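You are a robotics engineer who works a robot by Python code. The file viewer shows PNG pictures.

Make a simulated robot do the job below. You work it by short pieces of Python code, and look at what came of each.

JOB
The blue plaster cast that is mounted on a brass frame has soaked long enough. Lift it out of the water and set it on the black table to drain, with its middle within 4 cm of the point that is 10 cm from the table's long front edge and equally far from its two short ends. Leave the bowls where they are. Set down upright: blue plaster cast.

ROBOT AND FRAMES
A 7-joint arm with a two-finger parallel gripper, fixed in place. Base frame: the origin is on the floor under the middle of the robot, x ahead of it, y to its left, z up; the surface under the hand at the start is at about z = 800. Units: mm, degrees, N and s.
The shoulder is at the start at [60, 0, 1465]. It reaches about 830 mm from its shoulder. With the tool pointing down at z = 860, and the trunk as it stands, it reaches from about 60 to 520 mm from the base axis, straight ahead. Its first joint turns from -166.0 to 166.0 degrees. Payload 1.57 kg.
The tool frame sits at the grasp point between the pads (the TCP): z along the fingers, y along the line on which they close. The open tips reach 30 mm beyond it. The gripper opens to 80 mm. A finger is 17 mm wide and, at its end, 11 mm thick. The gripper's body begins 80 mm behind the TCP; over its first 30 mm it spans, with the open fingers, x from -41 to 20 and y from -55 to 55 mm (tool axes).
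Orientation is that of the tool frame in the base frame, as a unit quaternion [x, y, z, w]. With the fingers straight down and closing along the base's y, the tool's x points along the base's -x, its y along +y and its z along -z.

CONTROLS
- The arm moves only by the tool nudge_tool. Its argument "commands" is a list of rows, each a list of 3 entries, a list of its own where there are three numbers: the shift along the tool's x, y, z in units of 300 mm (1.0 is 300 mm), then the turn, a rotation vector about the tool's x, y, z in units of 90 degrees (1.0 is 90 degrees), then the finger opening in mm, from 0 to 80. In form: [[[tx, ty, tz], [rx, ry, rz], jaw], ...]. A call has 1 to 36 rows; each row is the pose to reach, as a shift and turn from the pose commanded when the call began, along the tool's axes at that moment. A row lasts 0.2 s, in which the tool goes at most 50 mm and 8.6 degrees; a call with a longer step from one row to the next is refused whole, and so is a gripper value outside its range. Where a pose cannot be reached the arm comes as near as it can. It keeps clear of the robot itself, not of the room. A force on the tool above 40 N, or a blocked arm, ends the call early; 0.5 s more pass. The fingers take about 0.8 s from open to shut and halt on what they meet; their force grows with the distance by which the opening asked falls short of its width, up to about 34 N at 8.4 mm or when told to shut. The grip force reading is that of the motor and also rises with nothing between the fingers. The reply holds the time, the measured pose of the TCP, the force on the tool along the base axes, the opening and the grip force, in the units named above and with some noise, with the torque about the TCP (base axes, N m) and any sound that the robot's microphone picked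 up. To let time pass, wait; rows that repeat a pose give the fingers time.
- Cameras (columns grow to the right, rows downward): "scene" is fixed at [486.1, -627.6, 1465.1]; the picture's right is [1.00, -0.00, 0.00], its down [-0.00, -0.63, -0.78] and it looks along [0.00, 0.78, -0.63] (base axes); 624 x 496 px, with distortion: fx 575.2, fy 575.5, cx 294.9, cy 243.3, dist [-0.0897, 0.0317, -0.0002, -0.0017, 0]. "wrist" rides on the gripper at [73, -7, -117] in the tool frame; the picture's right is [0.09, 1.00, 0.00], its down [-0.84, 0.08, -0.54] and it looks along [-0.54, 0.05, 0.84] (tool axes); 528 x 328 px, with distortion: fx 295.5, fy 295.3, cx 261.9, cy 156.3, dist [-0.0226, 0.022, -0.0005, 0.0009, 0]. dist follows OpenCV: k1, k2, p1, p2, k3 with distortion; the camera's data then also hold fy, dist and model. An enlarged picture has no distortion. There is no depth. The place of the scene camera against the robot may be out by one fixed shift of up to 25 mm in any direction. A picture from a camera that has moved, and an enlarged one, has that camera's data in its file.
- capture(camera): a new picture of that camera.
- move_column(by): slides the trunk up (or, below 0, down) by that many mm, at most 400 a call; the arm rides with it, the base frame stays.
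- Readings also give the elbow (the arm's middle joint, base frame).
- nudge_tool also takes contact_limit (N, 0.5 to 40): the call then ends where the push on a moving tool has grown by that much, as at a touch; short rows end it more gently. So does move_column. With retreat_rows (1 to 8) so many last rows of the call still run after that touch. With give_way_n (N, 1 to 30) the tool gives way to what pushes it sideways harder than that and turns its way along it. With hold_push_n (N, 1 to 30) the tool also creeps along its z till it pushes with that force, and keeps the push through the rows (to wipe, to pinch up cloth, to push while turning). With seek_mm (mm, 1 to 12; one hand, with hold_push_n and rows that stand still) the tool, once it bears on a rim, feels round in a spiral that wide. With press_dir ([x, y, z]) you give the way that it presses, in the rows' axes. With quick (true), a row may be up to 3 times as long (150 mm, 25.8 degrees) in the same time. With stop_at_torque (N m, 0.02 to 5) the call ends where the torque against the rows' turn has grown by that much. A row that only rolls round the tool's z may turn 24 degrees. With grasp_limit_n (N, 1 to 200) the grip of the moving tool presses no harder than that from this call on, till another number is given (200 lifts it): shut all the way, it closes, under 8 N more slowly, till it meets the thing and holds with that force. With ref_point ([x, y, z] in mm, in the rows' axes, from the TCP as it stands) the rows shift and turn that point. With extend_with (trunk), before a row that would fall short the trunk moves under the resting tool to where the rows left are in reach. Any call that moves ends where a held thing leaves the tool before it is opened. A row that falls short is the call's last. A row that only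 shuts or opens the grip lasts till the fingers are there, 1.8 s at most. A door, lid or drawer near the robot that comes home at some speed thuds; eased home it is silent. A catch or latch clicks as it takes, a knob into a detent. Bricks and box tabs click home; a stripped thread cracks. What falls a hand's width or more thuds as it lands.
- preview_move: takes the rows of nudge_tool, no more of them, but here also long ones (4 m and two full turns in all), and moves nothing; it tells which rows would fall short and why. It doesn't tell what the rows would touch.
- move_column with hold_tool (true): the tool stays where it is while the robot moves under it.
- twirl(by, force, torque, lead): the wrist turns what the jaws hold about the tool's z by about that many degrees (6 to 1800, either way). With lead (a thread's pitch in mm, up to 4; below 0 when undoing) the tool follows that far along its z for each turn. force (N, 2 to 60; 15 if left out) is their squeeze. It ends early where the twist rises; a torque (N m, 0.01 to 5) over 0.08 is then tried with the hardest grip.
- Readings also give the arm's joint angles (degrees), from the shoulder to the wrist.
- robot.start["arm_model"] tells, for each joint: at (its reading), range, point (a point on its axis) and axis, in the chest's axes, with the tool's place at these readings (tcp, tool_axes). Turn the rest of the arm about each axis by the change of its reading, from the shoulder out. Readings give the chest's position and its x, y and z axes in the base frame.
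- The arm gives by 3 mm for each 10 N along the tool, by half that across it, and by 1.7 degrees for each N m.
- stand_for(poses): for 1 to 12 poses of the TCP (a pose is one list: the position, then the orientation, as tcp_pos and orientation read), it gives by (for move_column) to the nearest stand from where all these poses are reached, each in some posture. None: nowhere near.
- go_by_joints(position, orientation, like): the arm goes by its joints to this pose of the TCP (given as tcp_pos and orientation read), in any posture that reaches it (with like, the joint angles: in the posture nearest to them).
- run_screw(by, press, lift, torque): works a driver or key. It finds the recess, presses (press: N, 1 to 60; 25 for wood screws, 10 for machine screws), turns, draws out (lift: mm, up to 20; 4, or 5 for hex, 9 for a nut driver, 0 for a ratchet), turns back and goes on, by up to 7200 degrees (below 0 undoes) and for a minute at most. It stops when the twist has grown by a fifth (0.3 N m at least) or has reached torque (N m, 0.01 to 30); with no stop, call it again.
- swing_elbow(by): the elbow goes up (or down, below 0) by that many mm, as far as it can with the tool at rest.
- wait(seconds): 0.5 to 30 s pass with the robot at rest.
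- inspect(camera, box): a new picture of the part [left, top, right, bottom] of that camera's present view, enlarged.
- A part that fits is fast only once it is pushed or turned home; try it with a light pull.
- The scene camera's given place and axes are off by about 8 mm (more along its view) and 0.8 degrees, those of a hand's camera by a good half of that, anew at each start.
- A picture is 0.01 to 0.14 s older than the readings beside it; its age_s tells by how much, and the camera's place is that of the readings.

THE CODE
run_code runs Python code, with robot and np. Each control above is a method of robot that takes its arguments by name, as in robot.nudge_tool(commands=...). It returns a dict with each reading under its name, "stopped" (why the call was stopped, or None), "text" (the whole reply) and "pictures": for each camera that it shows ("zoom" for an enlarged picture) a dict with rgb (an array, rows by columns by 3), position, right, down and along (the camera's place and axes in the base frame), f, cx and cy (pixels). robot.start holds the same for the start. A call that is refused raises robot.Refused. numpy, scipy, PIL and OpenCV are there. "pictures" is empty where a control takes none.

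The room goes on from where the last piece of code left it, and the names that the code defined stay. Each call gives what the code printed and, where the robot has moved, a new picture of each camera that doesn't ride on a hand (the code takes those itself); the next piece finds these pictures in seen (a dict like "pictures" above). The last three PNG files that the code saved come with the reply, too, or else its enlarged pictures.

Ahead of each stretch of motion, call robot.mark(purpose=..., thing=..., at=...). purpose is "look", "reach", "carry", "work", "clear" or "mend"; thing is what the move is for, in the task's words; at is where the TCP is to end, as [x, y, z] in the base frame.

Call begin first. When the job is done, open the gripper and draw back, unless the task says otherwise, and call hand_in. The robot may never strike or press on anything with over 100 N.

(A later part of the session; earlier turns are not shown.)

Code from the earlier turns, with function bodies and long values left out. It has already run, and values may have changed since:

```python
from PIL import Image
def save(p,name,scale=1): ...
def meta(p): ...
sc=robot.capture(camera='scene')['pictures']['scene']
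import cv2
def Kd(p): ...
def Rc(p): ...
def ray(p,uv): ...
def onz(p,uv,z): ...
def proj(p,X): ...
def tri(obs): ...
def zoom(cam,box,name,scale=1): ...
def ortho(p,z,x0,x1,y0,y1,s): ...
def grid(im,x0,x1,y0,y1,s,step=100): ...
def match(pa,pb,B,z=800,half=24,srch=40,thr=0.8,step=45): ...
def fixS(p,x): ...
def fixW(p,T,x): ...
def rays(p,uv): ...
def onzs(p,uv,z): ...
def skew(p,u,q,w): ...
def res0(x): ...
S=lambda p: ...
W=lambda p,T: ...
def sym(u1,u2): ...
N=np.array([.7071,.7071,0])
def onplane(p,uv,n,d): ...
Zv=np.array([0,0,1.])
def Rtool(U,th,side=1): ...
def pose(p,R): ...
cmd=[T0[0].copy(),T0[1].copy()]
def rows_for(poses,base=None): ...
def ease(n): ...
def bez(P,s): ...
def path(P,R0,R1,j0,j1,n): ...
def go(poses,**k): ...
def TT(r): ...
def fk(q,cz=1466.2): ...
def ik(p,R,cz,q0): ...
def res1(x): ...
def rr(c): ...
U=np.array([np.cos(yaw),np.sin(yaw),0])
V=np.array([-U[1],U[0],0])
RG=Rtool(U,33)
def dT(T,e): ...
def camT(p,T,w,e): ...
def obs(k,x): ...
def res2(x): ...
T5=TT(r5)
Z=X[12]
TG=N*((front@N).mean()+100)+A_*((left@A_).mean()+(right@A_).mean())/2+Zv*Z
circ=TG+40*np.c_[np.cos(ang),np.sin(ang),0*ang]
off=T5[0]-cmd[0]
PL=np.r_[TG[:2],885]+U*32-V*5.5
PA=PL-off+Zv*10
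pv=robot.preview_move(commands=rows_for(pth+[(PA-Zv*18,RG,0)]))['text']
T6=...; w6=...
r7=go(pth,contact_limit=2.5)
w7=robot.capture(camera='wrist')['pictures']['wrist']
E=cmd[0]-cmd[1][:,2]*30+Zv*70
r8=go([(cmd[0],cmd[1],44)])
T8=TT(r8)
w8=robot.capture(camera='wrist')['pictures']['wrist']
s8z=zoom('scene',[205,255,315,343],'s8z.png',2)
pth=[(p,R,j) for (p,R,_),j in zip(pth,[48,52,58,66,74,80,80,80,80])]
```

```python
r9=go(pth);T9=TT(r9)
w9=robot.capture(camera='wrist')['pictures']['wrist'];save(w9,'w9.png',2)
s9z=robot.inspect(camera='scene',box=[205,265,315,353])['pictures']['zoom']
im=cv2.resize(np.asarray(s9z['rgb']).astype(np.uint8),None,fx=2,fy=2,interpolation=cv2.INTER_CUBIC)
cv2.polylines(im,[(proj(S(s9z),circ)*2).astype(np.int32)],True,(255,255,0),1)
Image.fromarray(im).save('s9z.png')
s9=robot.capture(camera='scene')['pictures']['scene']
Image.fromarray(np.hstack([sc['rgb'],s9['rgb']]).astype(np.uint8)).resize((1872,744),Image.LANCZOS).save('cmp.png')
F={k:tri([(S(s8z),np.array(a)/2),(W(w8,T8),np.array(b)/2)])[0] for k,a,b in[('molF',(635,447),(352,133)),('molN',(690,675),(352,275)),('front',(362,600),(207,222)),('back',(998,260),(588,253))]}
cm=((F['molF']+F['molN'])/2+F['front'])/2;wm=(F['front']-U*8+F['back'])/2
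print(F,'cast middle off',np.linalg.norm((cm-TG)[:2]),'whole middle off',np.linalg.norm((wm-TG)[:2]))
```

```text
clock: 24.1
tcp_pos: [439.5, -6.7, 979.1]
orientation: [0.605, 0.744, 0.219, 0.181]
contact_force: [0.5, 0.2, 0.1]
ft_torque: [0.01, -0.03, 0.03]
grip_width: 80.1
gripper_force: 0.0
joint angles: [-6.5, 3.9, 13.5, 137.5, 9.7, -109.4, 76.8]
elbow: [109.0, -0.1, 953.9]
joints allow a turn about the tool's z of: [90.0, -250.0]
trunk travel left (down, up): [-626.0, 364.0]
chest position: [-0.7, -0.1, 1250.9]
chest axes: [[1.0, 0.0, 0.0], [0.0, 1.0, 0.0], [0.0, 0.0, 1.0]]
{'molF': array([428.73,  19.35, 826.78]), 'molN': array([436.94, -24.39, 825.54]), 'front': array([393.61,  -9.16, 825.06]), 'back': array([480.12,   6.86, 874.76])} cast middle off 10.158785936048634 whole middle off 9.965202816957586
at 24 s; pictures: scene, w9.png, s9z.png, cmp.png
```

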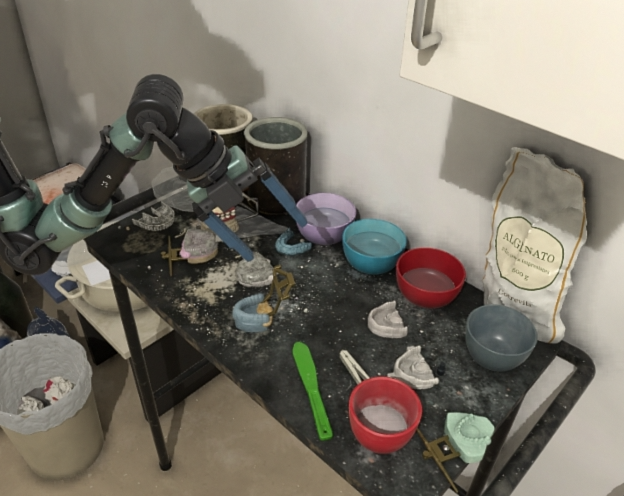

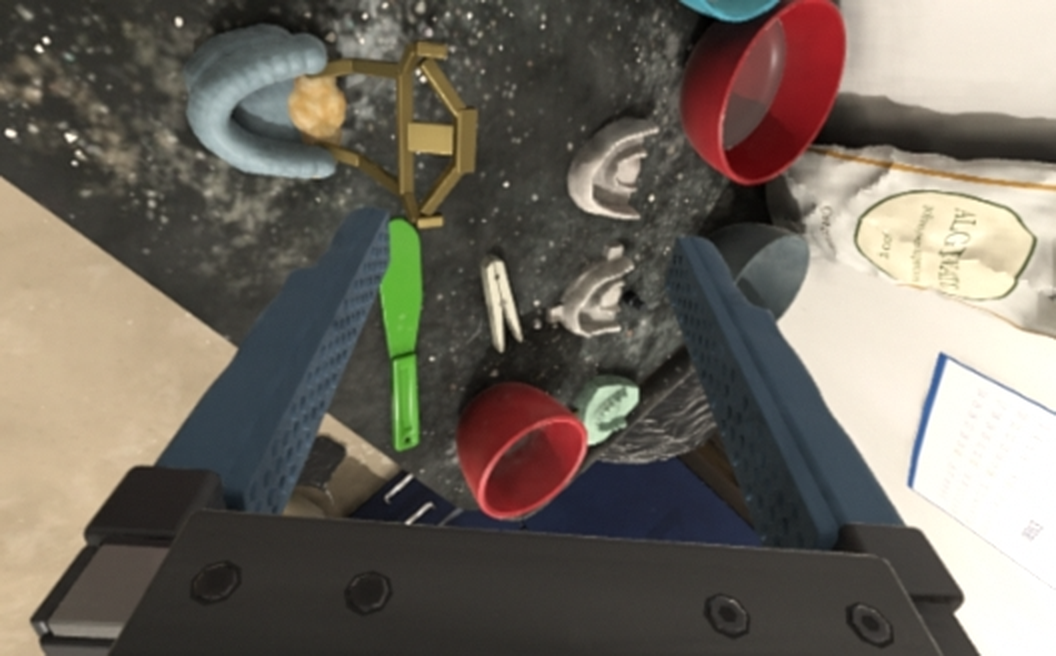

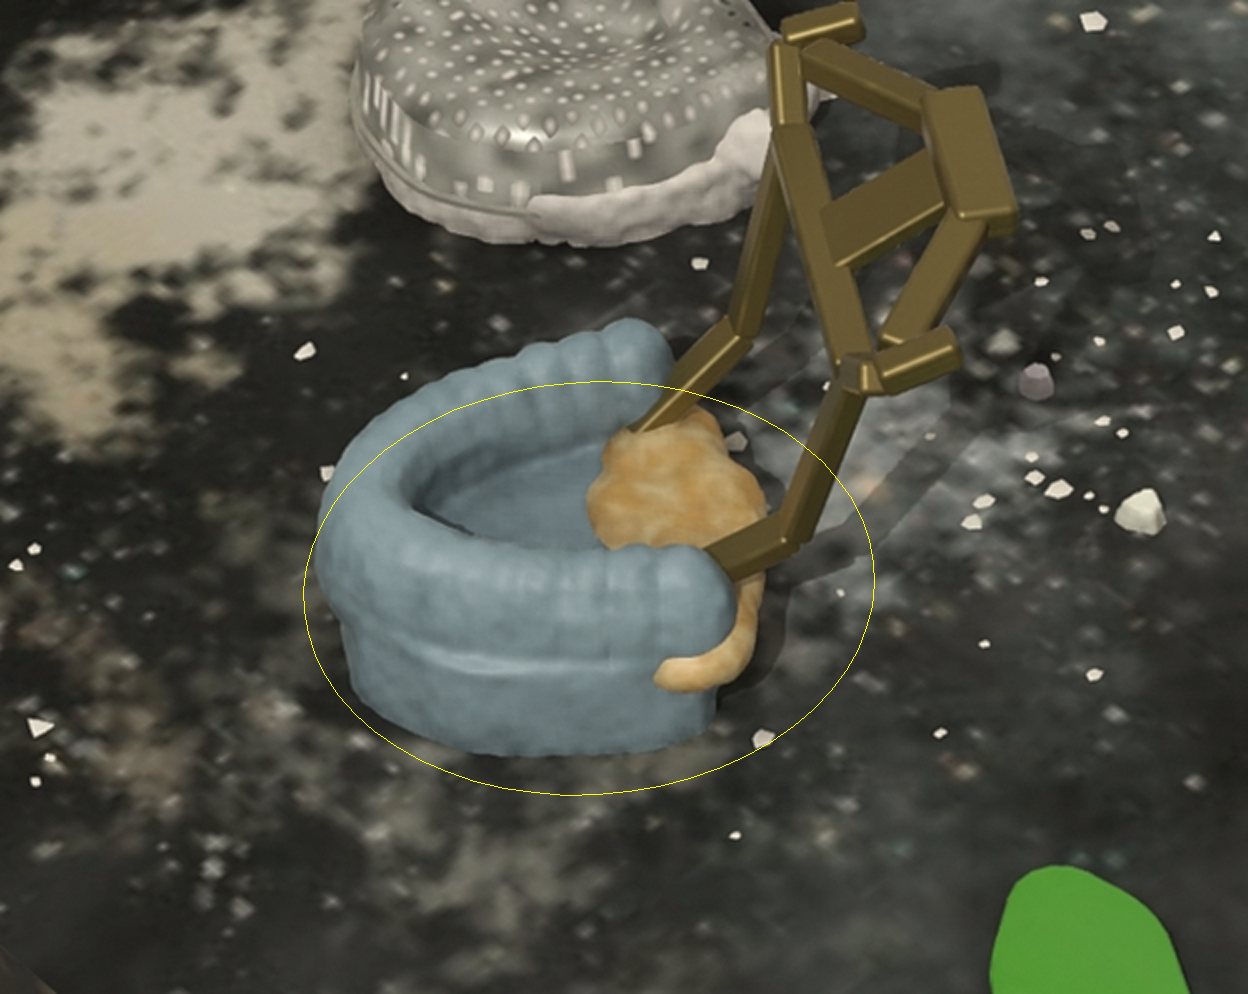

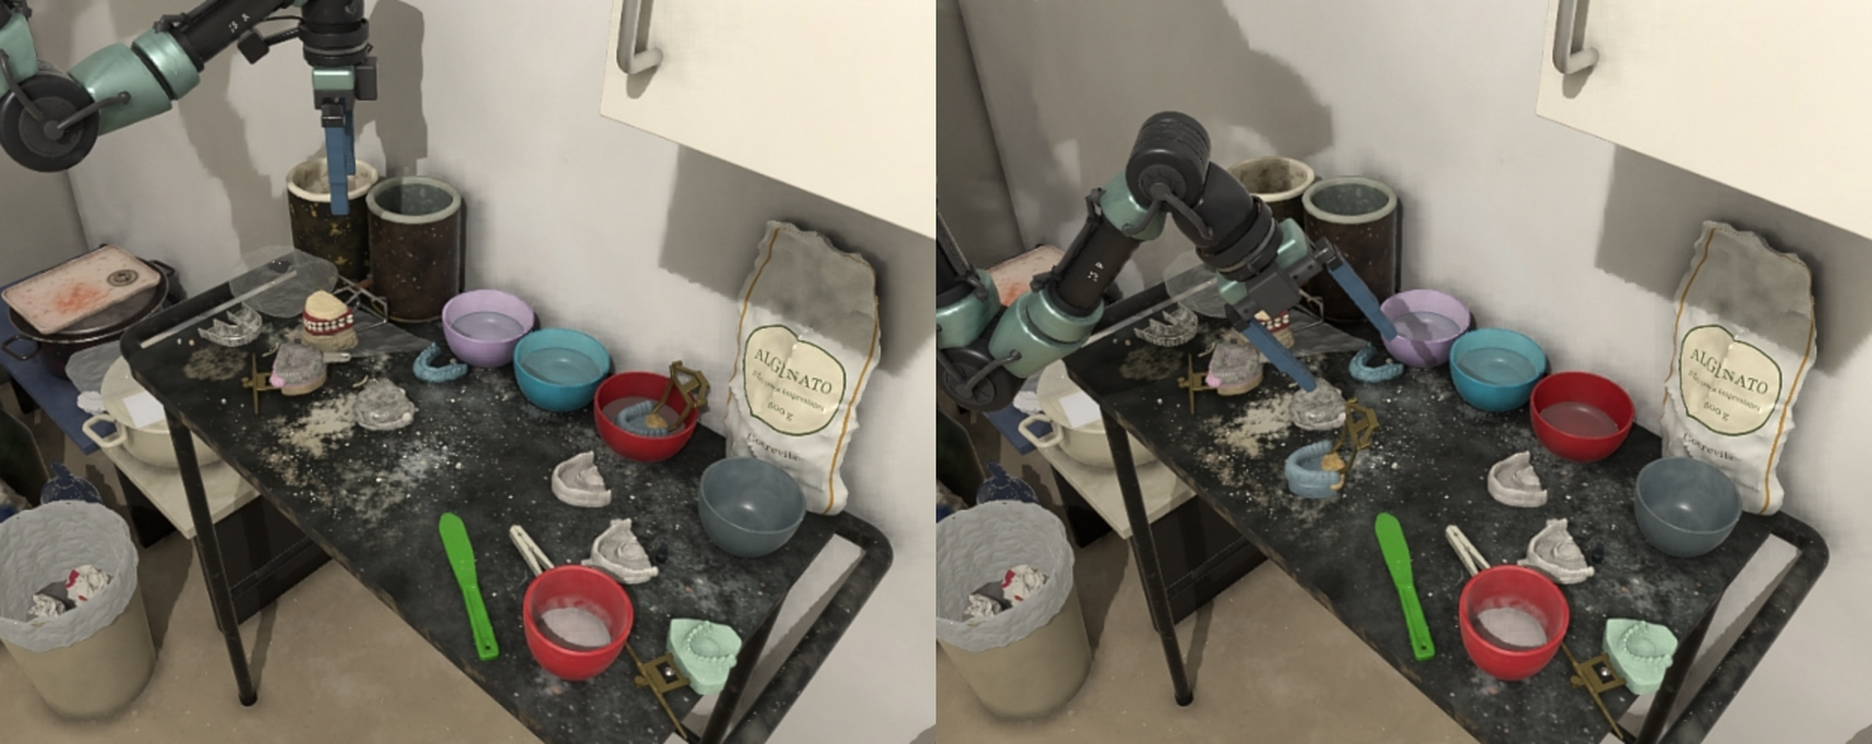

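Request:
hand_in()

```text
Handed in.
```

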